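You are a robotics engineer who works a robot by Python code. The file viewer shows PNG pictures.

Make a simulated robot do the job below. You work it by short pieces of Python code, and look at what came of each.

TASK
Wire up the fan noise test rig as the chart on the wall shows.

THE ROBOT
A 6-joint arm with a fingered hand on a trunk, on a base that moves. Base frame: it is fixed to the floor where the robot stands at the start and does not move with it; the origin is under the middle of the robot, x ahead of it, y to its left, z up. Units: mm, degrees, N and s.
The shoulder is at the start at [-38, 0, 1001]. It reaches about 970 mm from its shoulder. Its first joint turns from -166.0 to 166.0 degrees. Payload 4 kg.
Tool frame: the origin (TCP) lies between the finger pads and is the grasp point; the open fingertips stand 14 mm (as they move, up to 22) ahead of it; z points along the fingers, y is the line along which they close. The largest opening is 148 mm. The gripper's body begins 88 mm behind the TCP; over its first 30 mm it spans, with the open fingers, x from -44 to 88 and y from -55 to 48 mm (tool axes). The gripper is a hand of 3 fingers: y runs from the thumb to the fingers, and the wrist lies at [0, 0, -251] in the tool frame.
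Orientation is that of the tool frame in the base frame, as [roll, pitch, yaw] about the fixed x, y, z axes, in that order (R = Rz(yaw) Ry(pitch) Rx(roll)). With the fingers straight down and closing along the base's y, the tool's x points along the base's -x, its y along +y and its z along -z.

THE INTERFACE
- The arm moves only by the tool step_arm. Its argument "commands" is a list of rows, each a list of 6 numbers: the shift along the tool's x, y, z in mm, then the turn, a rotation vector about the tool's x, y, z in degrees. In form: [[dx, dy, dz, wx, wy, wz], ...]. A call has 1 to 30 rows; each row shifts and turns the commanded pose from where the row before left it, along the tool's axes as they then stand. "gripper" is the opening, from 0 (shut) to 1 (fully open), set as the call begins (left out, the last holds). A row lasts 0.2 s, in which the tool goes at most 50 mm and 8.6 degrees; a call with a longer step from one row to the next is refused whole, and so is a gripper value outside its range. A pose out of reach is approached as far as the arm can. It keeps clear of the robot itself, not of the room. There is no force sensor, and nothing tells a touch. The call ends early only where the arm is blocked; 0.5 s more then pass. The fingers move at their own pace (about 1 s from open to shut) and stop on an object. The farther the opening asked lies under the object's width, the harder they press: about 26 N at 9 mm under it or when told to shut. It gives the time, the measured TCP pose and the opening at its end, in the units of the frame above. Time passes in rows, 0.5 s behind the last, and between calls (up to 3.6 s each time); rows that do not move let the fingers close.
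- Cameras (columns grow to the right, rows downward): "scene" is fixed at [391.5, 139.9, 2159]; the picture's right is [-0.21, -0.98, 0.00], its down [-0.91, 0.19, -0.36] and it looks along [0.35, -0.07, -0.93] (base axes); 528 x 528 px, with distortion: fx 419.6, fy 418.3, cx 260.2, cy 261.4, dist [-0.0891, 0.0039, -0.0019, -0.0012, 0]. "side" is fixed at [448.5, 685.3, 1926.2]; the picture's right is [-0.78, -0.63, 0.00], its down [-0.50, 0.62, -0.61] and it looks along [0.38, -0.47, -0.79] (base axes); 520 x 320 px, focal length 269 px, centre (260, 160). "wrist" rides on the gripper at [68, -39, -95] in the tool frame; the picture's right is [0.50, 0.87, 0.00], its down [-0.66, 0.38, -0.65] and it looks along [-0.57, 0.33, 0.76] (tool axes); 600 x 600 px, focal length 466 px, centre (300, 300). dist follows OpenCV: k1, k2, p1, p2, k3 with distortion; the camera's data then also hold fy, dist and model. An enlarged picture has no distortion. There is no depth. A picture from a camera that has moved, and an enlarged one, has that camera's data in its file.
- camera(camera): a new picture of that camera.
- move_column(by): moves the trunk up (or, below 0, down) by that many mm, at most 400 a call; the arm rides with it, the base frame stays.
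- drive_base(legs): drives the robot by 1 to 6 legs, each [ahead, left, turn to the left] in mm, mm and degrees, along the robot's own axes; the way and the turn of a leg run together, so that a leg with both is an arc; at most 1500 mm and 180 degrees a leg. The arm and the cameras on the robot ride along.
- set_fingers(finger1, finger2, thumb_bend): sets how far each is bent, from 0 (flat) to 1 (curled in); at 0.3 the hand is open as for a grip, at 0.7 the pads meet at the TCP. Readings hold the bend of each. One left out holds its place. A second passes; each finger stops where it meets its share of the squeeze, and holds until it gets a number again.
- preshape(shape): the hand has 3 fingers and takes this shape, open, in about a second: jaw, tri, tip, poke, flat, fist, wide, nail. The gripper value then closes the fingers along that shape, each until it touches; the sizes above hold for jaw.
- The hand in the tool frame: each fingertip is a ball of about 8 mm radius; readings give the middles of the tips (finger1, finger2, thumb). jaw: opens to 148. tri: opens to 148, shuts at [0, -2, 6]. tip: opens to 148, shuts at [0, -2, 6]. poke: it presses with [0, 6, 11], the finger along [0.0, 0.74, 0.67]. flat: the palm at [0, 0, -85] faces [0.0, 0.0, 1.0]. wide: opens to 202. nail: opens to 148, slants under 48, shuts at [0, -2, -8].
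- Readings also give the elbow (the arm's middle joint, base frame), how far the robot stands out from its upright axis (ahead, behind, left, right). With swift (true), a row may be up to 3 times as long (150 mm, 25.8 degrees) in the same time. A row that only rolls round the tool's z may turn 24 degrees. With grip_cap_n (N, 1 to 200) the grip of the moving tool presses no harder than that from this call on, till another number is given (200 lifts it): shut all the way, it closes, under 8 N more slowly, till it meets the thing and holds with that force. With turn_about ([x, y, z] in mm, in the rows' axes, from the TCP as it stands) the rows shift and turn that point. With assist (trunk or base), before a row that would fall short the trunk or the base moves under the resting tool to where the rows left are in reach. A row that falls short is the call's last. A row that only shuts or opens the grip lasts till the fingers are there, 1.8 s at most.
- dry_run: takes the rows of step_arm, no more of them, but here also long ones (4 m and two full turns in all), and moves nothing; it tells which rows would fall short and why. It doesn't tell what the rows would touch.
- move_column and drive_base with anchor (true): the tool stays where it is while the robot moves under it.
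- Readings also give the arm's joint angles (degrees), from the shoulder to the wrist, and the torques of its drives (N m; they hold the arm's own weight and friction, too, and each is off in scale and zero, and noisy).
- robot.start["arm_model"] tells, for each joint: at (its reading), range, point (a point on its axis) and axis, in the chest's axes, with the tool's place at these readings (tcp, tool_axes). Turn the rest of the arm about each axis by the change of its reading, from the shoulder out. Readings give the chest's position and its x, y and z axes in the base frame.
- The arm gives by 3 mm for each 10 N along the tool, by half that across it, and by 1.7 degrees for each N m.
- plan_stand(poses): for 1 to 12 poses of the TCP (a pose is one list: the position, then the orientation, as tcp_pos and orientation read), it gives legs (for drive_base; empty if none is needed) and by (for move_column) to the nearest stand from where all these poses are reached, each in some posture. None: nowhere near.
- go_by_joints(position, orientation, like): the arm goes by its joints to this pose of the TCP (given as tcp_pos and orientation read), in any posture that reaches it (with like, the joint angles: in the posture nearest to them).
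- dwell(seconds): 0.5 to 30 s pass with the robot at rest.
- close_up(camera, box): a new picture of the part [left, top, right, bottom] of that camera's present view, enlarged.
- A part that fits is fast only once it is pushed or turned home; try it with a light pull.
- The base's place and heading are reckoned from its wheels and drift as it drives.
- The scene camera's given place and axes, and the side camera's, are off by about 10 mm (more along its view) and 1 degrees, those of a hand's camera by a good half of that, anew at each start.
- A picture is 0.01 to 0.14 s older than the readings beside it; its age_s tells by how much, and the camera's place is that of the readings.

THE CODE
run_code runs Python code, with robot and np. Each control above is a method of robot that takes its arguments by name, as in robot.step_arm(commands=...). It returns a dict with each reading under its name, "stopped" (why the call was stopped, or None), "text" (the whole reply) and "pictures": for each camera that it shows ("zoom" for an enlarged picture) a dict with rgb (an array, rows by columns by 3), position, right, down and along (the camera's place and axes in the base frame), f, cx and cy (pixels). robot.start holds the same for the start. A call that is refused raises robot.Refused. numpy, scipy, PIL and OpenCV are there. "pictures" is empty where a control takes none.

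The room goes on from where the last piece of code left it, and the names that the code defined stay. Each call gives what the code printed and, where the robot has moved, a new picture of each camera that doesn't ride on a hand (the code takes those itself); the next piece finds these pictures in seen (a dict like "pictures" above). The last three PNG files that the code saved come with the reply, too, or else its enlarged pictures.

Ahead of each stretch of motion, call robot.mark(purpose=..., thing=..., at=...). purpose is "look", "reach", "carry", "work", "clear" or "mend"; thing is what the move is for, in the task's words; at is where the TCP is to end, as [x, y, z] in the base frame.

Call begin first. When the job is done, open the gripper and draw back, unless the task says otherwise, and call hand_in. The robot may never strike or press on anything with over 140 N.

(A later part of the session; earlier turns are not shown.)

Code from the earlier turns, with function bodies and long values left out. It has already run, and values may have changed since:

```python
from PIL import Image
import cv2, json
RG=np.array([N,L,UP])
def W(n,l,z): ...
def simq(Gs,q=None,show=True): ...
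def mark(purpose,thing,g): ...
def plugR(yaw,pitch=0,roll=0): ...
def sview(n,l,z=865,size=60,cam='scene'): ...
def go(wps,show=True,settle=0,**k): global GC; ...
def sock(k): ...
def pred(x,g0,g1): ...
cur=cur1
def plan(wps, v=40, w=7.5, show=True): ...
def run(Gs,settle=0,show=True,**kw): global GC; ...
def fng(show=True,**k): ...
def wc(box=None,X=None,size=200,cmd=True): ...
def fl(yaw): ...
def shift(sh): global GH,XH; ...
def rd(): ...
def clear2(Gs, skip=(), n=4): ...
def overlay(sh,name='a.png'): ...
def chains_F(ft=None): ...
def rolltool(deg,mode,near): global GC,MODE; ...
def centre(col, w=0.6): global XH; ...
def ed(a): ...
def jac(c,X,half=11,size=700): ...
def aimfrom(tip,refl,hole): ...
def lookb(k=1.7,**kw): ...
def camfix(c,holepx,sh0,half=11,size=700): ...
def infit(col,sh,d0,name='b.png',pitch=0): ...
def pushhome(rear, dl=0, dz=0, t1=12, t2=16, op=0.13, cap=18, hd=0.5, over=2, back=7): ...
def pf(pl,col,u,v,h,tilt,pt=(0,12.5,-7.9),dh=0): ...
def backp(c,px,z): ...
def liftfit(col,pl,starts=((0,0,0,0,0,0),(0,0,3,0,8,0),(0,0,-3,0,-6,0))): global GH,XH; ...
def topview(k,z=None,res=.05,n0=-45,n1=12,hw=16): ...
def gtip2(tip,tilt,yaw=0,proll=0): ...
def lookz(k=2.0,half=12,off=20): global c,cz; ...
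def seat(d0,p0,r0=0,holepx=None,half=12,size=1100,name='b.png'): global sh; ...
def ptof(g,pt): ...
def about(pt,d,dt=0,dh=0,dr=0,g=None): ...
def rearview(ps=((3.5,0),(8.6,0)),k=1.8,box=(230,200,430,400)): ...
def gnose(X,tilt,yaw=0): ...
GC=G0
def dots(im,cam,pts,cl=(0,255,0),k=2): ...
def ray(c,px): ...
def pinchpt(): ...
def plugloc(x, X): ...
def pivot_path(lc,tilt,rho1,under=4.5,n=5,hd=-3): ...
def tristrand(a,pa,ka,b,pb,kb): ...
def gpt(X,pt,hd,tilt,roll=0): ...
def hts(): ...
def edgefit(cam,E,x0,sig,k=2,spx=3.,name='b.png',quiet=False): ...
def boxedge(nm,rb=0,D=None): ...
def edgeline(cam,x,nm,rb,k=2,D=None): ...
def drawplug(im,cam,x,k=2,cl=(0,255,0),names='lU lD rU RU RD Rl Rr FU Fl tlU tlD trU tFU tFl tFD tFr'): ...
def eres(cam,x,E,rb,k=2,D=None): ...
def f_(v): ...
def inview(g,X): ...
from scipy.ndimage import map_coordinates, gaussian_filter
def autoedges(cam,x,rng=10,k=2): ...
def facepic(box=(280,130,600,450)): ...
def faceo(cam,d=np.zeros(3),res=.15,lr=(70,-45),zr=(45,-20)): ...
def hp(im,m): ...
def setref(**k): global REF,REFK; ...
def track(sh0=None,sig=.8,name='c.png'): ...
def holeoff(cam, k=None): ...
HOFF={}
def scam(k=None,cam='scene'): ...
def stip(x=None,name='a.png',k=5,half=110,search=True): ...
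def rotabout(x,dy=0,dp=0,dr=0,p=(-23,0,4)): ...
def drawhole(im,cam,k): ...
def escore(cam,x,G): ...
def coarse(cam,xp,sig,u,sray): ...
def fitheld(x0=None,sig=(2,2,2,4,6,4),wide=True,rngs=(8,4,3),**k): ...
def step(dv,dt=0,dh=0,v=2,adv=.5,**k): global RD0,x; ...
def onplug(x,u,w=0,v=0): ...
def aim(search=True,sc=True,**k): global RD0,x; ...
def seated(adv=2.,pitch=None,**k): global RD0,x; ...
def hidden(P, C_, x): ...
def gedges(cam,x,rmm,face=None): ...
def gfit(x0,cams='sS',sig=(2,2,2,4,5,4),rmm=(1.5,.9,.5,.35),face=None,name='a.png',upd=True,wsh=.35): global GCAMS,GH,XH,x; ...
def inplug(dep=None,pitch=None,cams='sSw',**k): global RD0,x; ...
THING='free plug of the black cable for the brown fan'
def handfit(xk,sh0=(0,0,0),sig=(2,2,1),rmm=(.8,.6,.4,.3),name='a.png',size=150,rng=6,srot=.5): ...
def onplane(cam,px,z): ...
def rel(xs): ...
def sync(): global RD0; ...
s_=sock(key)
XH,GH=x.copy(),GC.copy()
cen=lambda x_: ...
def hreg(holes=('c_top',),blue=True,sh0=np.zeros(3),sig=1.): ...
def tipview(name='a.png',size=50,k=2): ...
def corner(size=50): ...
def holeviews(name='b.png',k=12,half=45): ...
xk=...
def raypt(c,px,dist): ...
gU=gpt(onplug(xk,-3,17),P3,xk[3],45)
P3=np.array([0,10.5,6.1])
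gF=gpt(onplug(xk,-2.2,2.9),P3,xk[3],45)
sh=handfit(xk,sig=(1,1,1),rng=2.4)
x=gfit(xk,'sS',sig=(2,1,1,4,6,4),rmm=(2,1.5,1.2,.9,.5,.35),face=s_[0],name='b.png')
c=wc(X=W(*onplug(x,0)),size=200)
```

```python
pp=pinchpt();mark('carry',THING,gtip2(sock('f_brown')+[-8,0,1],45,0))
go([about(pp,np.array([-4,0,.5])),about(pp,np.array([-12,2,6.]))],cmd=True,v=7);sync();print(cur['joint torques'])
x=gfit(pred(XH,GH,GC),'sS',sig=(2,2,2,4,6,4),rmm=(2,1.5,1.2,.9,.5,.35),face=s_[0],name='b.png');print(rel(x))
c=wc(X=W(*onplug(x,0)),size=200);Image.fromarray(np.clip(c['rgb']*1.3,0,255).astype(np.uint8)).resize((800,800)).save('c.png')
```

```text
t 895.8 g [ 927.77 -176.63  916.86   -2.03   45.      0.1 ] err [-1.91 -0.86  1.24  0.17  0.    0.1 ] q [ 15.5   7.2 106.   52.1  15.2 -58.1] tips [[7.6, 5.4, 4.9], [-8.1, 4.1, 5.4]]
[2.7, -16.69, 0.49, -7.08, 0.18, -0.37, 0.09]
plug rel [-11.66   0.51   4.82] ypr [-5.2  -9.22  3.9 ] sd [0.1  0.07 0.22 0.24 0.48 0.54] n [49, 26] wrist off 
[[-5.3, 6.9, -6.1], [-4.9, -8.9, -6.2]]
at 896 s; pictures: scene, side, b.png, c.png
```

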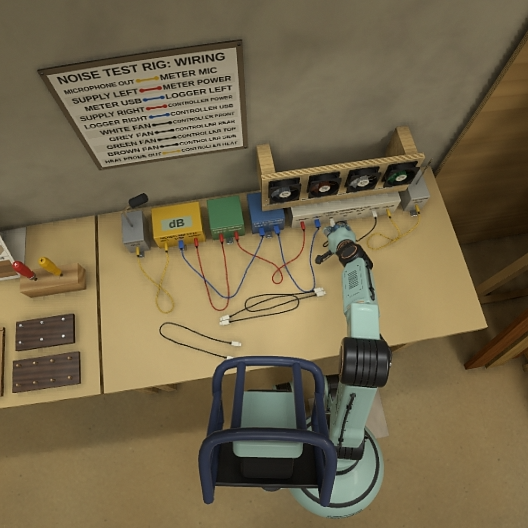

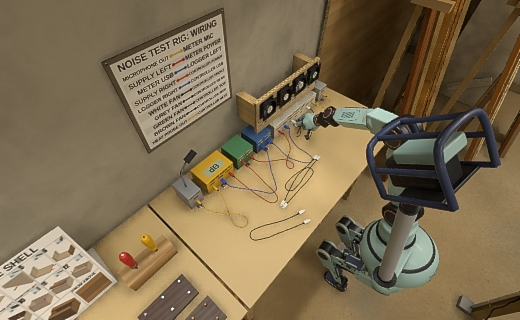

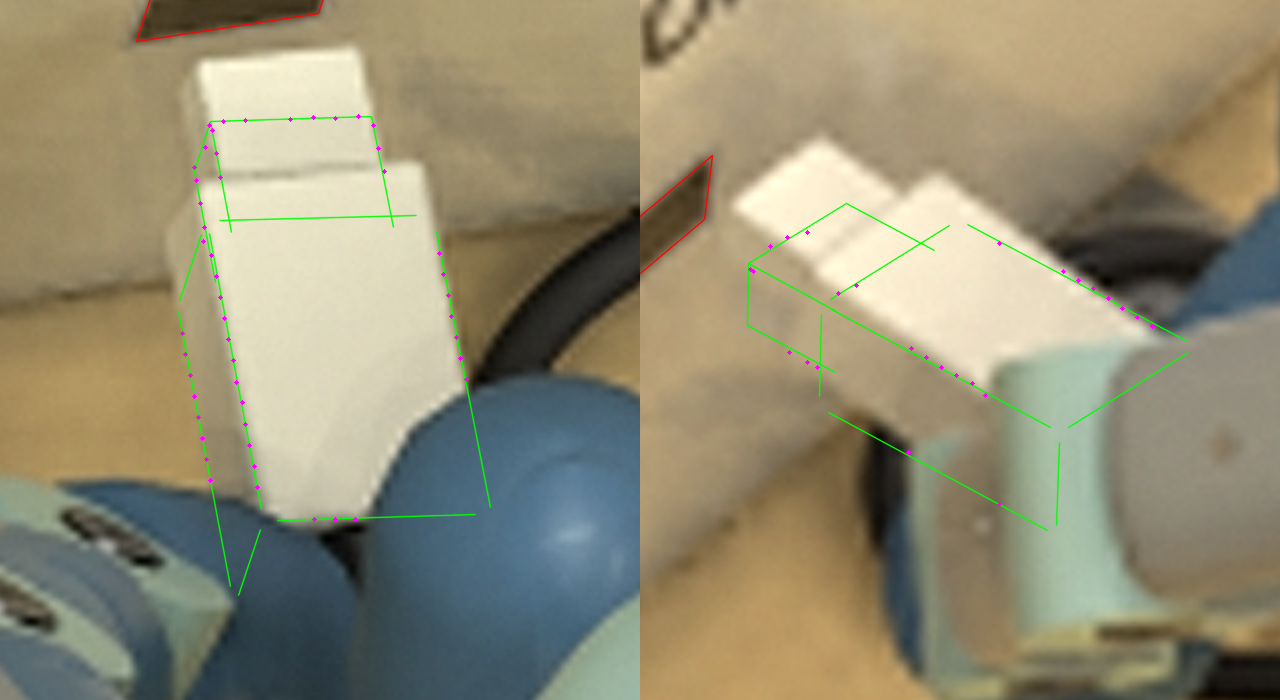

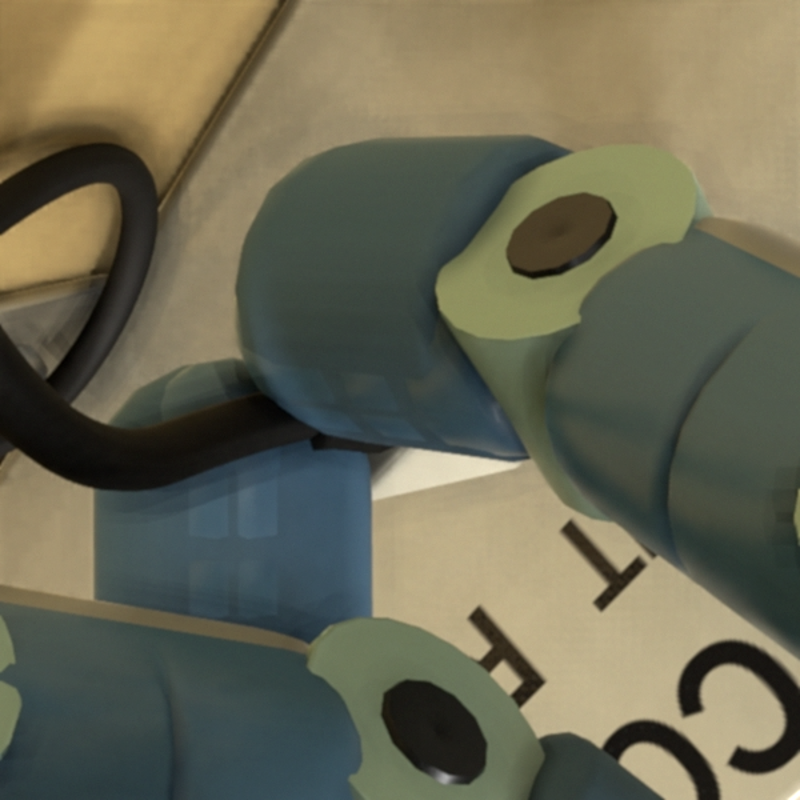

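```python
def wmask(cam):
    im=gaussian_filter(cam['rgb'].astype(float),(.7,.7,0));return im
def gsearch(x0,cams='sS',sig=(1.2,1.2,1.2,4,6,3),piv=-37,face=None,**k):
    # scores the projected top face and tip against brightness steps in the fixed cameras
    x0=np.array(x0,float);sig=np.array(sig,float);Cs=[];ctr=x0[:3]+RG@plugR(*x0[3:])@[-15,0,0]
    for ch in cams:
        if ch=='w': continue
        nm='scene' if ch=='s' else 'side';c_=sview(*ctr,14,nm);Cs.append(c_)
    p0=x0[:3]+RG@plugR(*x0[3:])@[piv,0,0];mk=lambda v:np.r_[p0+v[:3]-RG@plugR(*(x0[3:]+v[3:]))@[piv,0,0],x0[3:]+v[3:]]
    rs=np.random.RandomState(0);mu=np.zeros(6);C_=np.diag(sig**2)
    for bl,n_ in ((3,500),(2.2,300),(1.6,200),(1.1,200),(.9,150)):
        Gs_=[]
        for c_ in Cs:
            im=gaussian_filter(c_['rgb'].astype(float),(bl,bl,0));gy,gx=np.gradient(im,axis=(0,1));Gs_.append((gx*bl,gy*bl))
        V=rs.multivariate_normal(mu,C_,n_);S_=np.array([sum(escore(c_,mk(v),G) for c_,G in zip(Cs,Gs_))-1.0*((v/sig)**2).sum() for v in V]);el=V[np.argsort(-S_)[:n_//10]];mu=el.mean(0);C_=np.cov(el.T)*1.5+np.diag((sig*.04)**2)
    return gfit(mk(mu),cams,rmm=(1.,.8,.5,.35),face=face,**k)
x=gsearch(np.r_[s_+[-11,1,9],-4,5,2],face=s_[0],name='b.png');print(rel(x))
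```

```text
plug rel [-9.68  1.86 11.02] ypr [-1.58  6.31  3.29] sd [0.05 0.06 0.13 0.21 0.43 0.43] n [72, 66] wrist off 
[[-7.6, 8.0, -2.4], [-8.5, -7.7, -2.7]]
at 896 s; pictures: b.png
```

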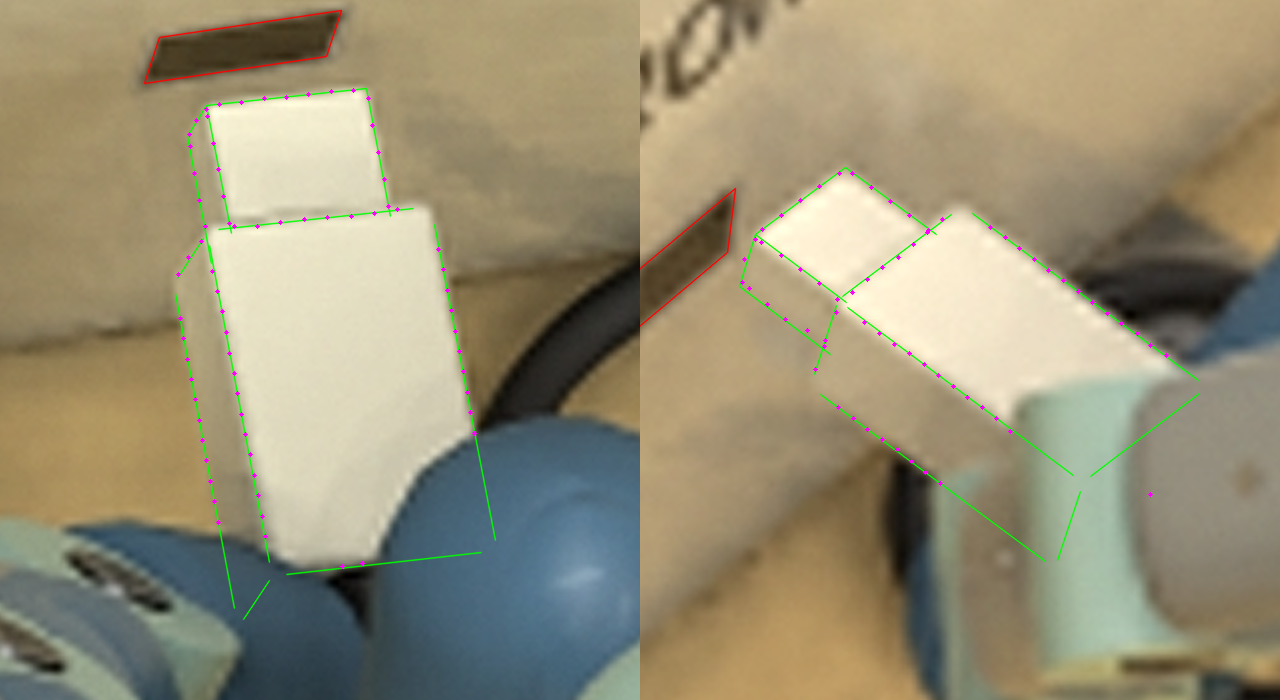

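```python
key='f_brown';s_=sock(key);RD0=rd()
wp=[gtip2(np.array([968,-165,955.]),44,-1),gtip2(np.array([988,-138,990.]),43,0),gtip2(s_+[-6,0,.5],42,0)]
Gs,ok=plan(wp,v=22,w=5);simq(Gs);print(clear2(Gs),wp[-1],clear2([gtip2(s_+[15,0,4],46,0)]))
if ok: run(Gs)
sync();x=gsearch(pred(XH,GH,GC),sig=(1.5,1.5,1.5,3,4,3),face=s_[0],name='b.png');print(rel(x),cur['joint torques'])
c=wc(box=[0,0,600,600]);Image.fromarray(cv2.resize(np.clip(c['rgb']*1.3,0,255).astype(np.uint8),None,fx=2,fy=2,interpolation=cv2.INTER_CUBIC)).save('c.png')
```

```text
8 rows 1 0 every row is in reach []
n 8 end q [  8.   8.  89.   8.  28. -13.] min [  8.   2.  89.   8.  15. -51.] max [ 15.   8. 106.  45.  28. -13.] step [ 2.  2.  5. 13.  3. 12.] err 0.0
[(22.1, 'fans', 'thtip'), (25.6, 'fans', 'f1pip'), (25.7, 'fans', 'f2dippip'), (28.3, 'c_usb', 'f1tip')] [ 968.74 -133.14  998.26   -0.81   42.     -3.32] [(6.9, 'fans', 'thtip'), (8.2, 'fans', 'f2pip'), (8.5, 'fans', 'f1pip'), (12.6, 'panel', 'f1tip')]
t 897.8 g [ 964.45 -133.42  998.55   -0.63   41.9    -3.2 ] err [-4.3  -0.28  0.28  0.18 -0.1   0.12] q [  8.4   7.   89.5   8.9  28.6 -14.4] tips [[7.6, 5.4, 4.9], [-8.5, 4.5, 5.6]]
plug rel [-6.53 -0.75 -0.61] ypr [-0.36  2.01  0.28] sd [0.05 0.06 0.11 0.22 0.41 0.44] n [64, 58] wrist off 
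[[-9.3, 9.1, -3.5], [-9.6, -7.0, -3.6]] [1.99, -16.6, 0.66, -7.41, 0.22, -0.8, 0.07]
at 898 s; pictures: scene, side, b.png, c.png
```

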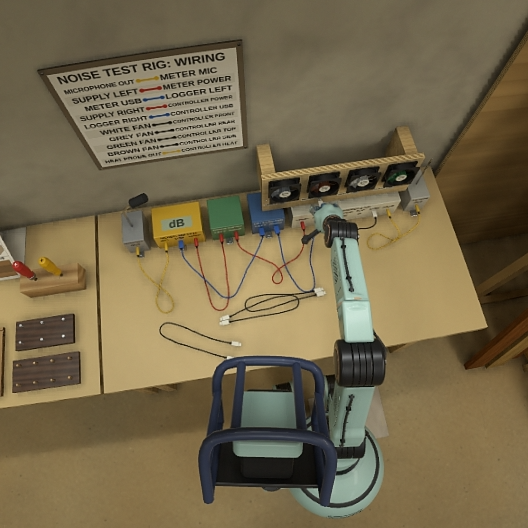

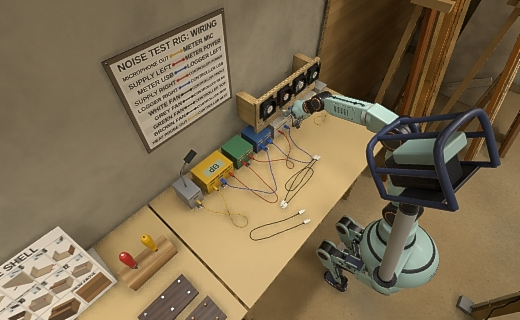

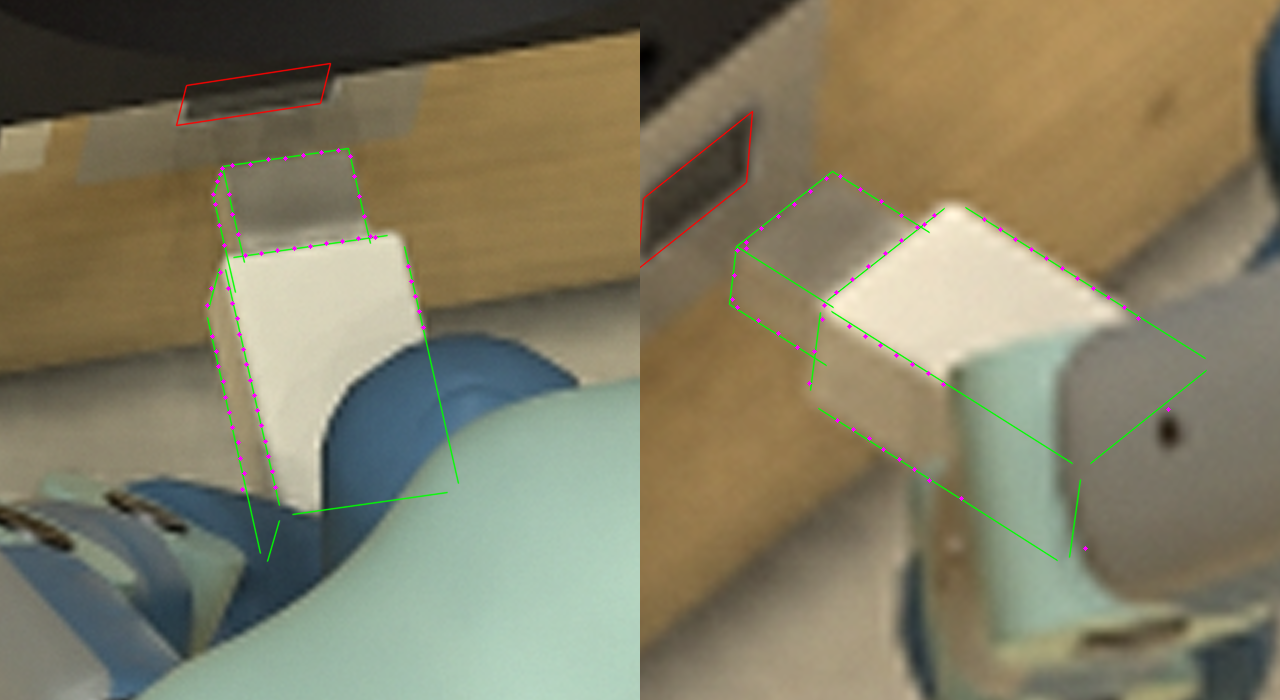

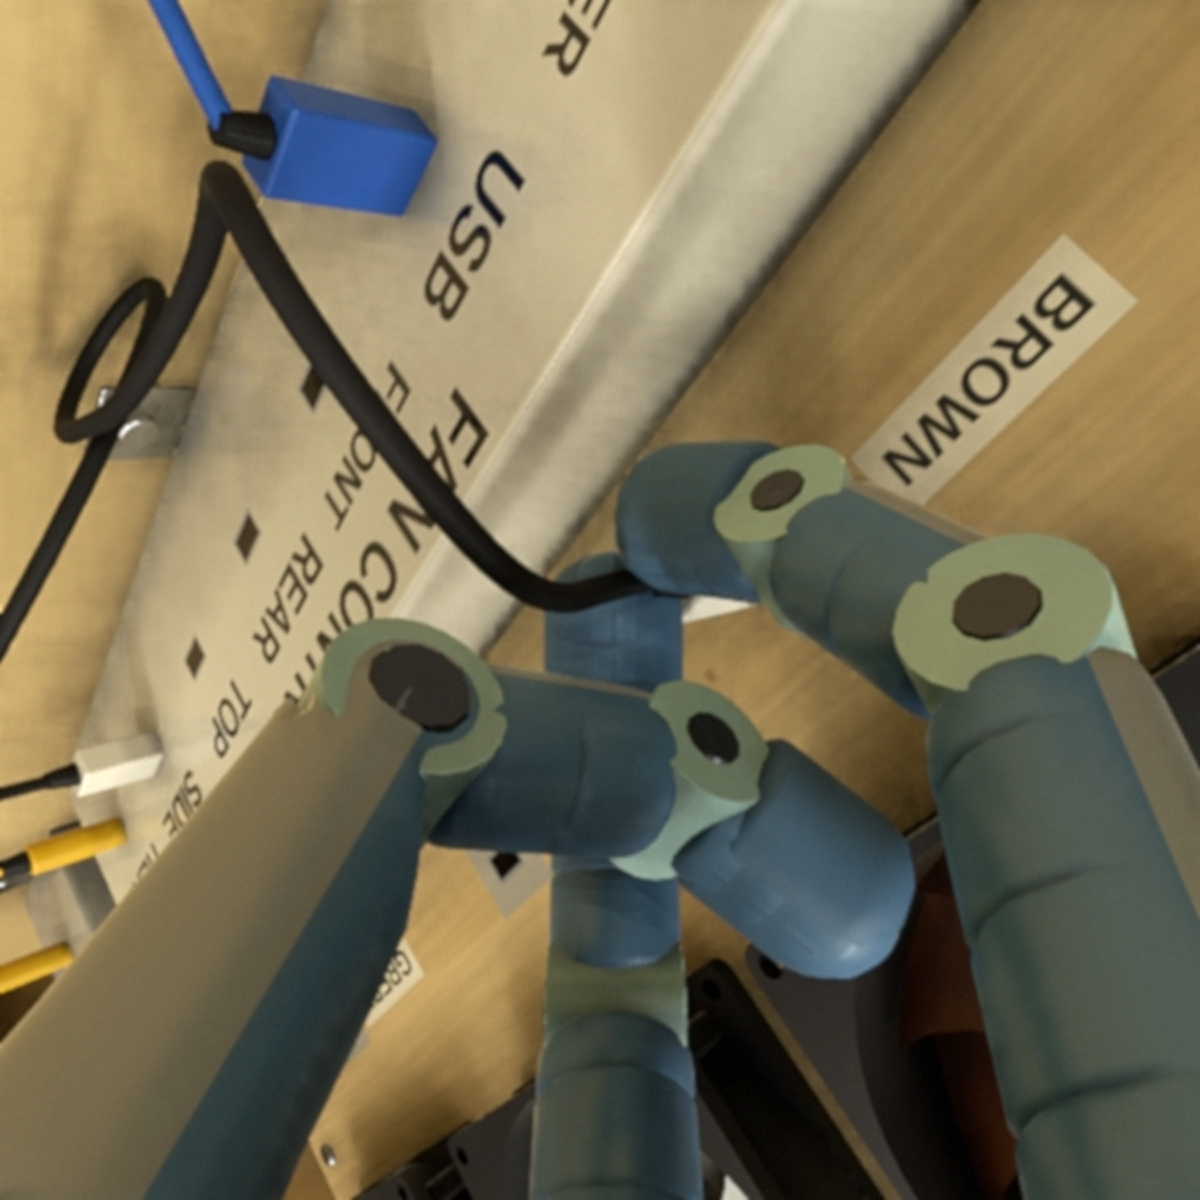

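```python
HOFF[key,'scene']=np.array([1.8,-.5]);x=gfit(x,'sS',rmm=(.8,.5,.35),face=s_[0],name='a.png');holeviews(k=10,half=55)
```

```text
plug rel [-6.9  -0.17 -0.03] ypr [-0.13  1.9   0.36] sd [0.05 0.05 0.11 0.21 0.39 0.44] n [63, 59] wrist off
at 898 s; pictures: a.png, b.png
```

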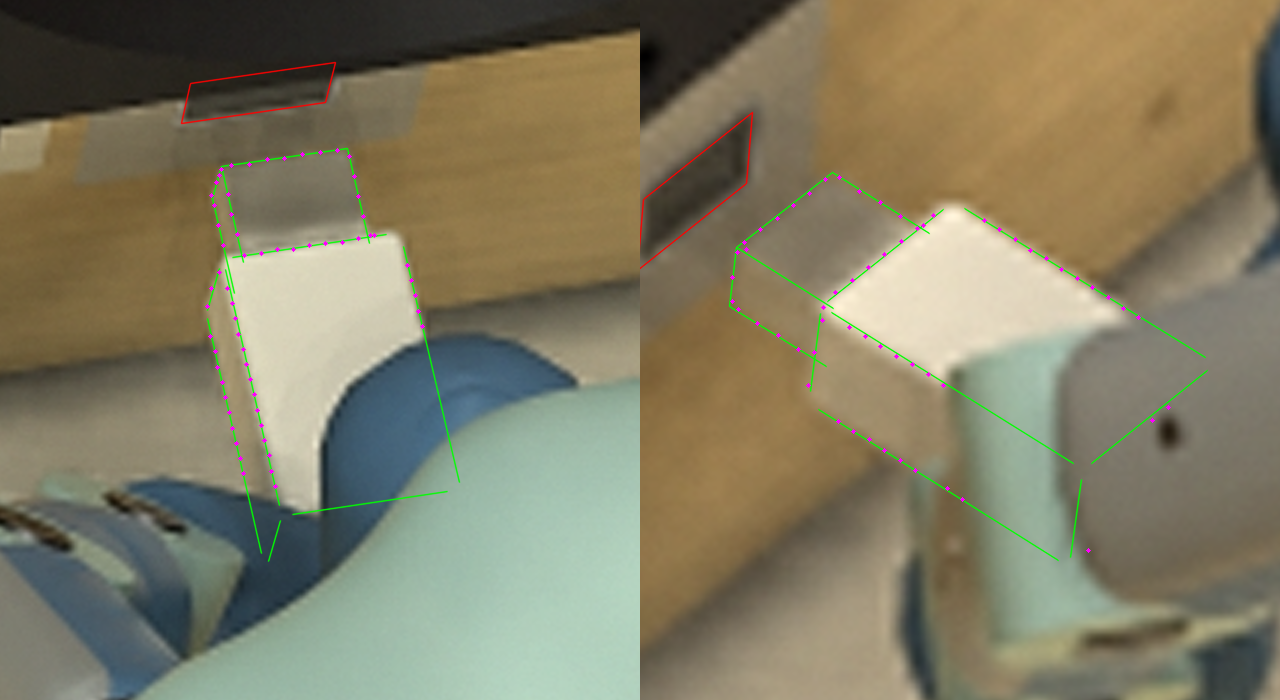

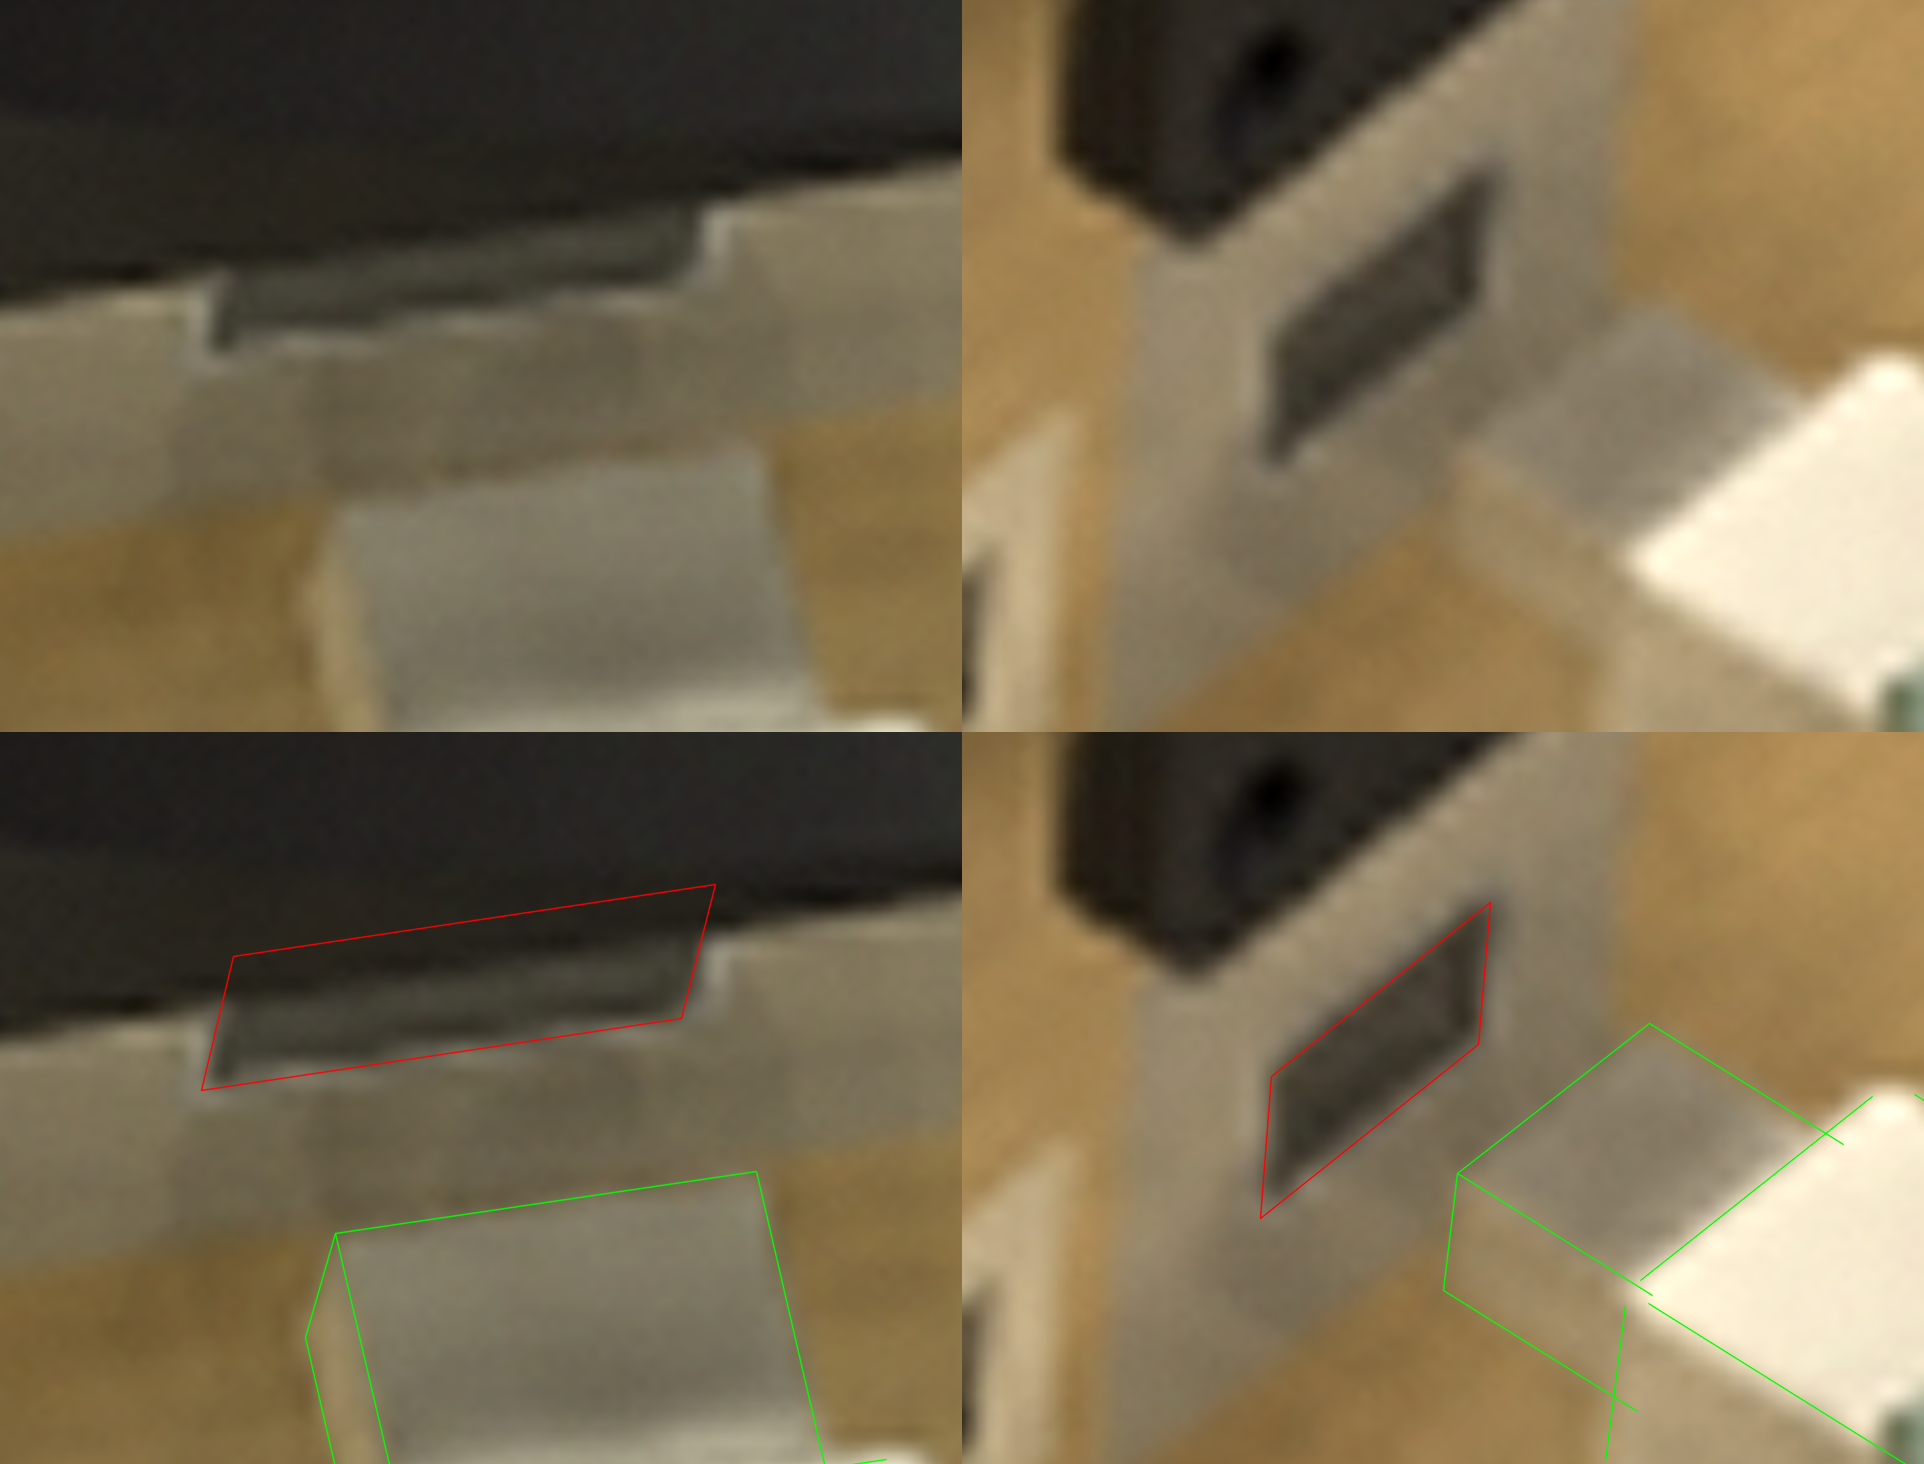

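```python
HOFF[key,'scene']=np.array([2.3,-.6]);HOFF[key,'side']=np.array([.8,-.8]);pp=pinchpt()
mark('work',THING,about(pp,np.array([25,0,4.])))
go([about(pp,np.array([6,.1,.1]))],cmd=True,v=3);sync()
x=gsearch(pred(XH,GH,GC),sig=(1,1,1,1.5,2,1.5),face=s_[0],name='b.png');print(rel(x),cur['joint torques'])
```

```text
t 898.7 g [ 971.27 -135.56  999.85   -0.63   41.9    -3.2 ] err [-1.23 -3.15  2.84  0.18 -0.1   0.12] q [  8.4   7.9  88.1   8.7  29.1 -14.1] tips [[7.6, 5.4, 4.9], [-8.5, 4.5, 5.6]]
plug rel [ 0.39 -0.49  4.33] ypr [ 1.44  0.13 -6.34] sd [0.16 0.13 0.26 0.47 1.01 1.04] n [19, 17] wrist off 
[[-9.0, 8.8, -7.4], [-9.9, -7.2, -9.4]] [2.25, -17.11, 0.2, -7.79, 0.25, -0.78, 0.07]
at 899 s; pictures: scene, side, b.png
```

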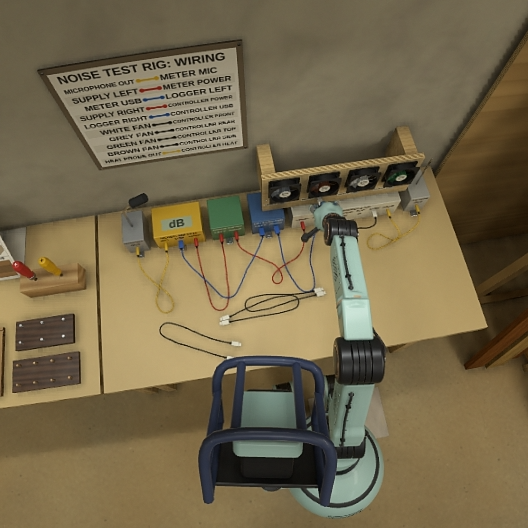

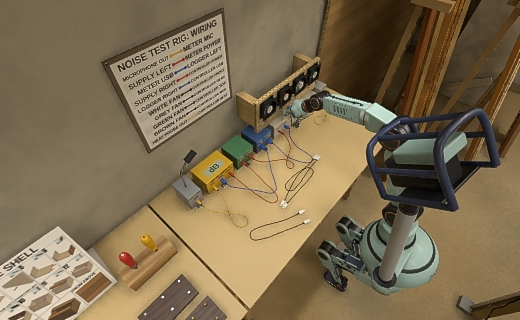

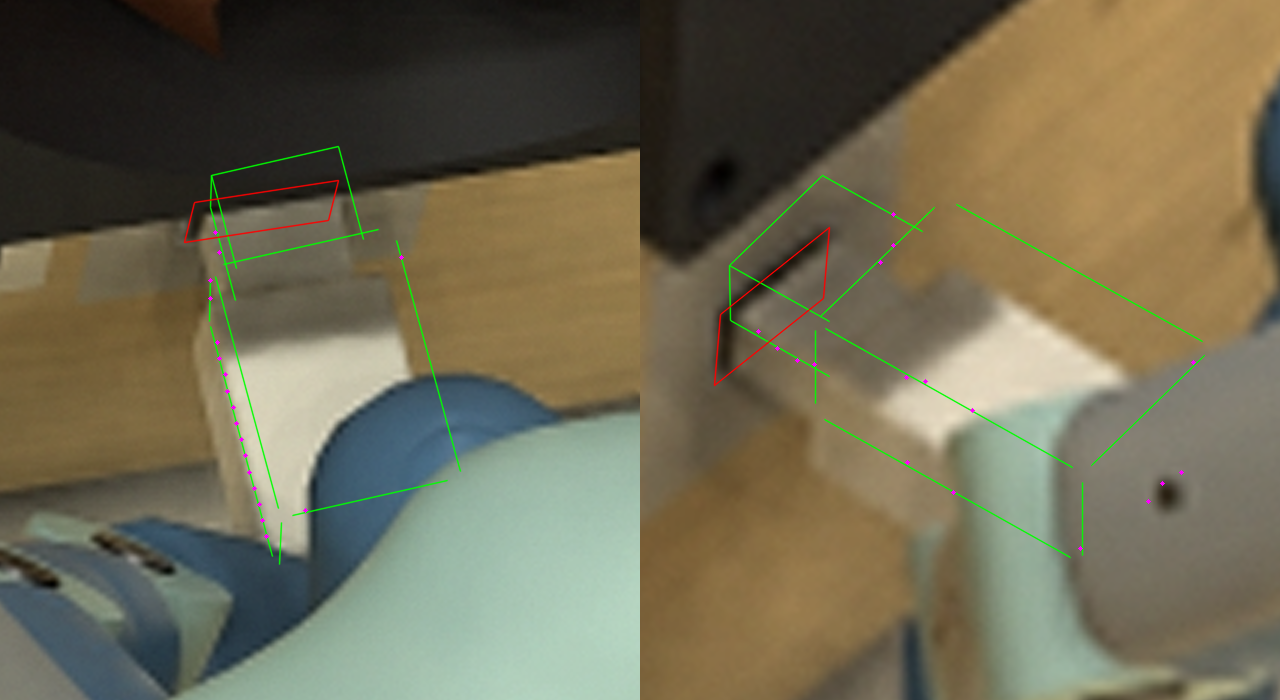

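```python
x=gfit(np.r_[s_+[-.9,0,0],-.1,1.9,.3],'sS',sig=(1,1,1,1.5,2,1.5),rmm=(1,.8,.5,.35),face=s_[0],name='a.png');holeviews(k=10,half=55);print(rel(x))
```

```text
plug rel [-0.93 -0.19  0.36] ypr [-0.09  1.86 -0.16] sd [0.07 0.06 0.13 0.24 0.48 0.46] n [48, 53] wrist off 
[[-8.0, 6.6, -3.2], [-8.4, -9.5, -3.4]]
at 899 s; pictures: a.png, b.png
```

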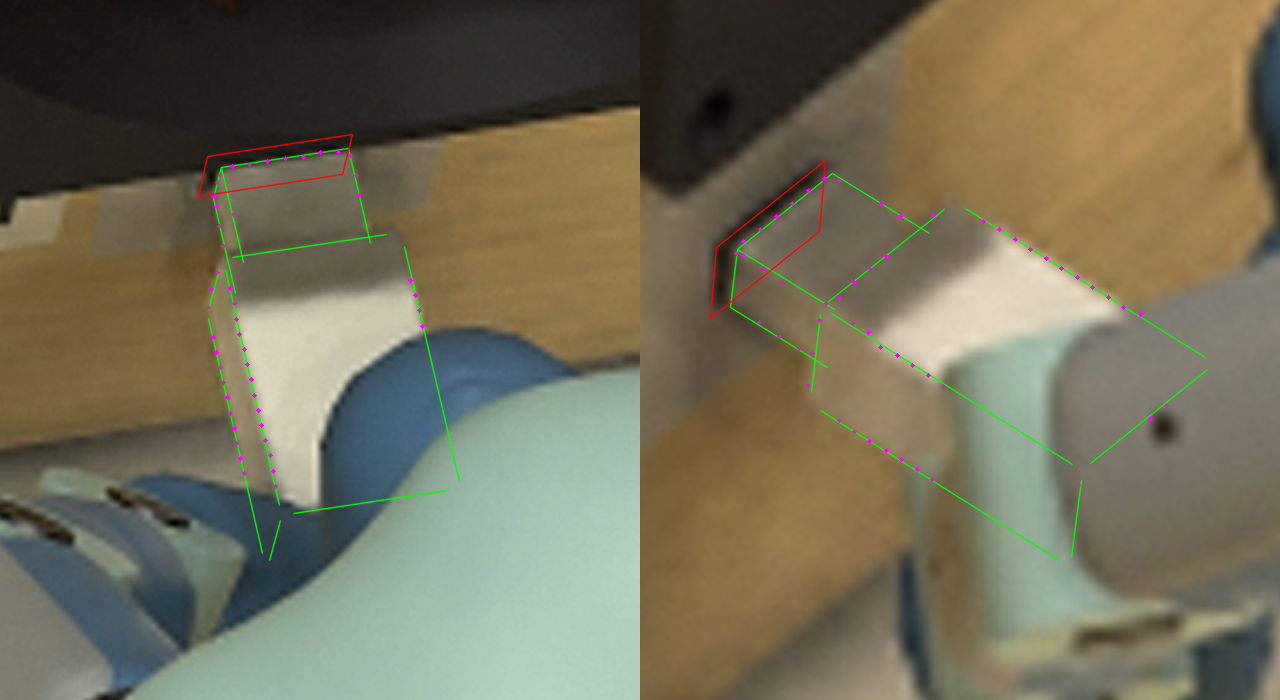

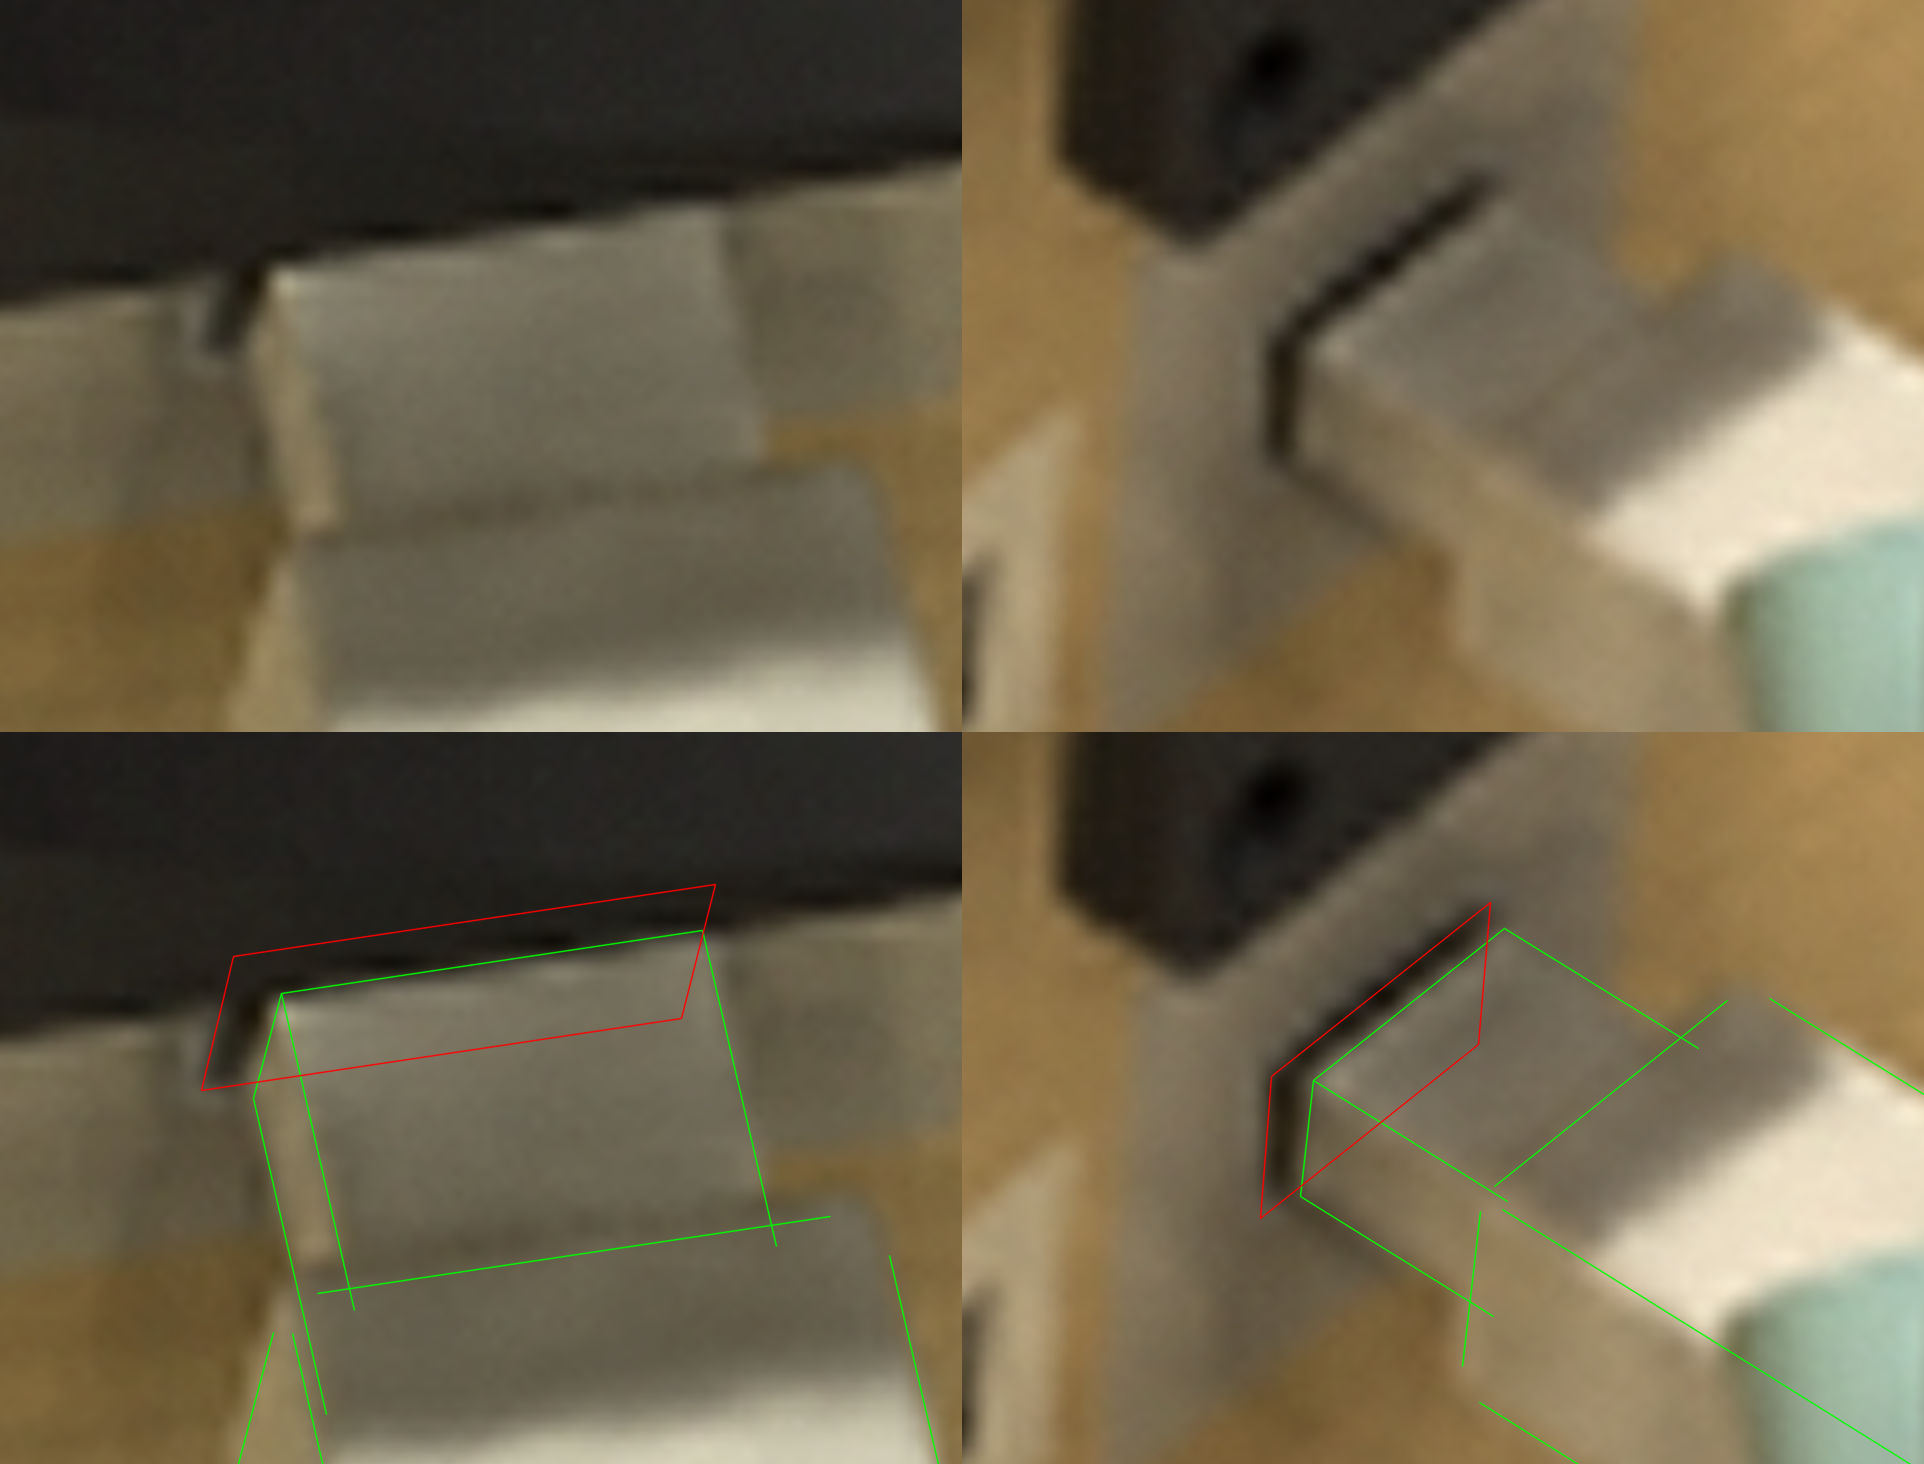

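```python
def inplug2(dep,pitch=0,yaw=0,**k):
    global x
    x=gfit(np.r_[s_+[dep,0,0],yaw,pitch,0],'sS',sig=(2,.4,.4,2,3,1),rmm=(2,1.5,1,.7,.5,.35),face=s_[0],name='a.png',**k);print(rel(x),cur['joint torques'],cur['fingertips'][:2],clear2([GC])[:2])
pp=pinchpt()
go([about(pp,np.array([2.4,.2,-.1])),about(pp,np.array([9,.1,2.6]),dt=1.5)],cmd=True,v=2,w=1)
inplug2(3.5,1)
c=wc(X=W(*onplug(x,0)),size=200);Image.fromarray(np.clip(c['rgb']*1.3,0,255).astype(np.uint8)).resize((800,800)).save('c.png')
```

```text
t 900.6 g [ 979.2  -134.22 1001.65   -0.83   43.     -3.2 ] err [-2.83  0.34  1.03 -0.02 -0.5   0.12] q [  8.2   8.7  87.3   8.6  28.1 -13.9] tips [[7.9, 2.0, 3.8], [-6.9, 1.7, 3.7]]
plug rel [ 3.17 -0.07  0.35] ypr [-0.15  0.81  0.07] sd [0.11 0.14 0.33 0.46 1.08 0.55] n [23, 23] wrist off 
[[-6.3, 6.8, -2.9], [-6.7, -8.0, -2.1]] [1.79, -17.34, 0.07, -10.26, 0.27, -2.18, 0.1] [[7.9, 2.0, 3.8], [-6.9, 1.7, 3.7]] [(9.9, 'fans', 'thtip'), (13.4, 'fans', 'f1pip')]
at 901 s; pictures: scene, side, a.png, c.png
```

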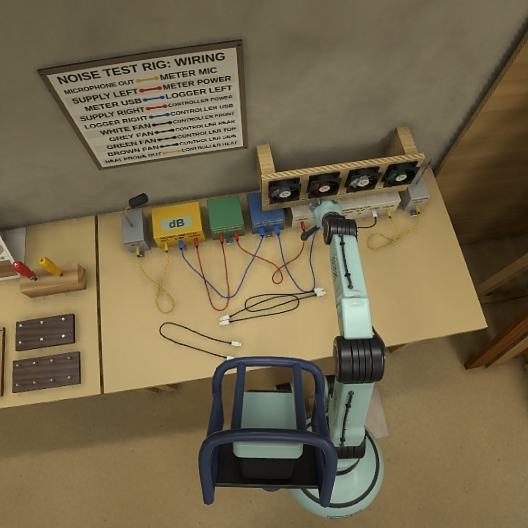

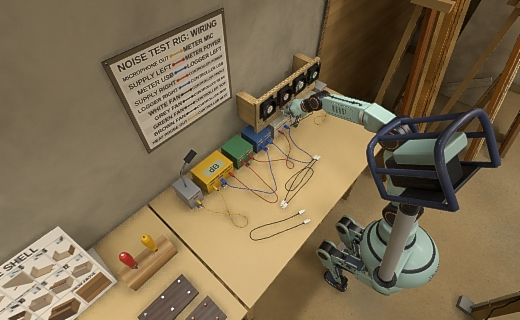

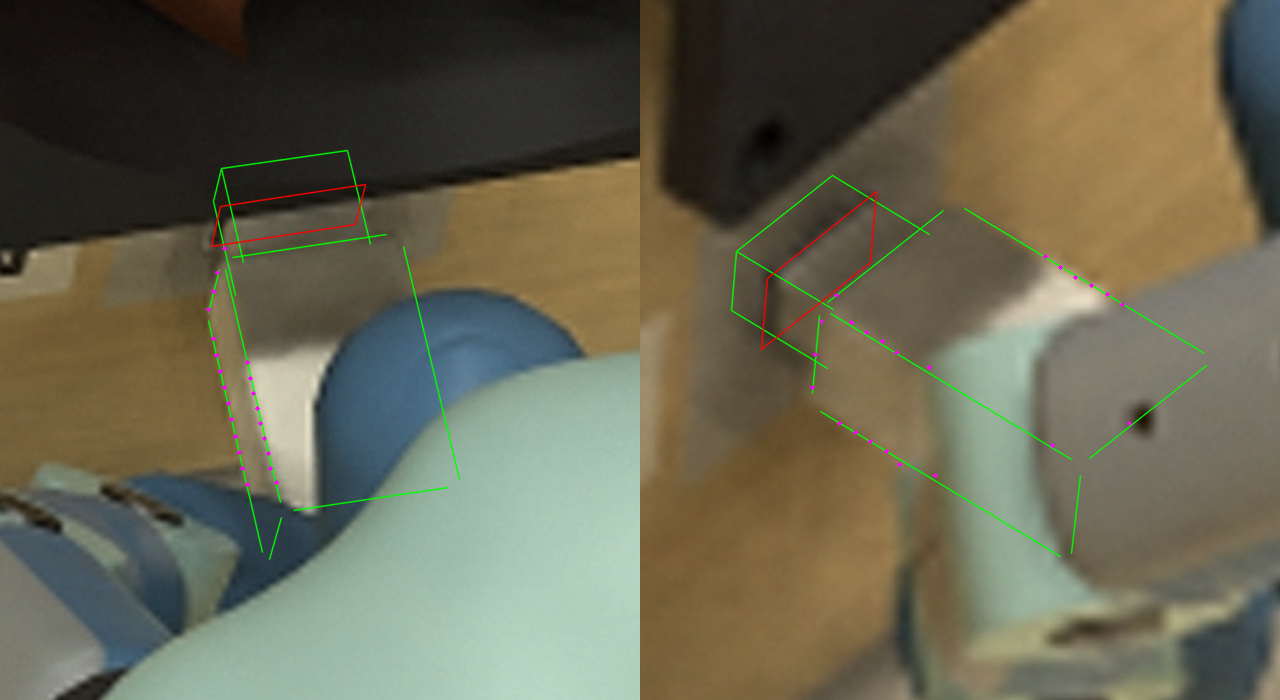

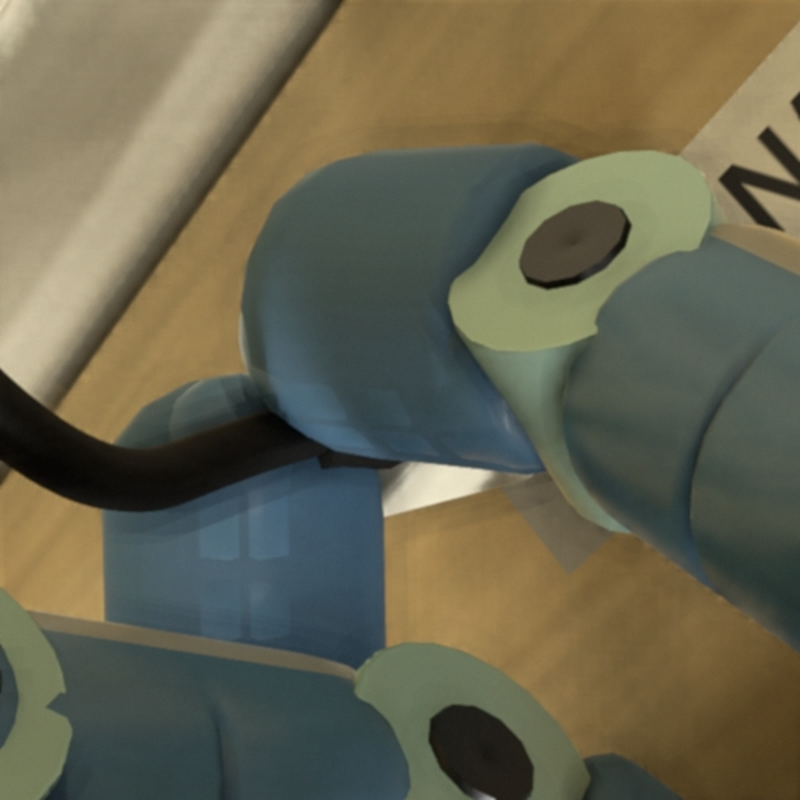

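```python
pp=pinchpt()
go([about(pp,np.array([9.5,0,1.7]),dt=2)],cmd=True,v=2.5,w=1)
inplug2(7.5,0);print(cur['stopped']);holeviews(k=10,half=55)
```

```text
t 902.0 g [ 984.73 -134.21 1004.24   -0.93   45.     -3.1 ] err [-6.37  0.34  2.07 -0.12 -0.5   0.22] q [  8.2   9.1  87.4   9.8  25.7 -14.8] tips [[7.5, -0.7, 3.1], [-7.8, -0.9, 4.0]]
plug rel [6.49 0.28 1.43] ypr [ 0.96  5.09 -0.22] sd [0.18 0.21 0.53 0.72 2.07 0.71] n [17, 10] wrist off 
[[-2.6, 6.7, -1.3], [-2.5, -8.7, -1.2]] [0.32, -17.7, 0.41, -12.08, 0.47, -2.93, 0.13] [[7.5, -0.7, 3.1], [-7.8, -0.9, 4.0]] [(2.8, 'fans', 'thtip'), (6.0, 'fans', 'f1pip')]
None
at 902 s; pictures: scene, side, a.png, b.png
```

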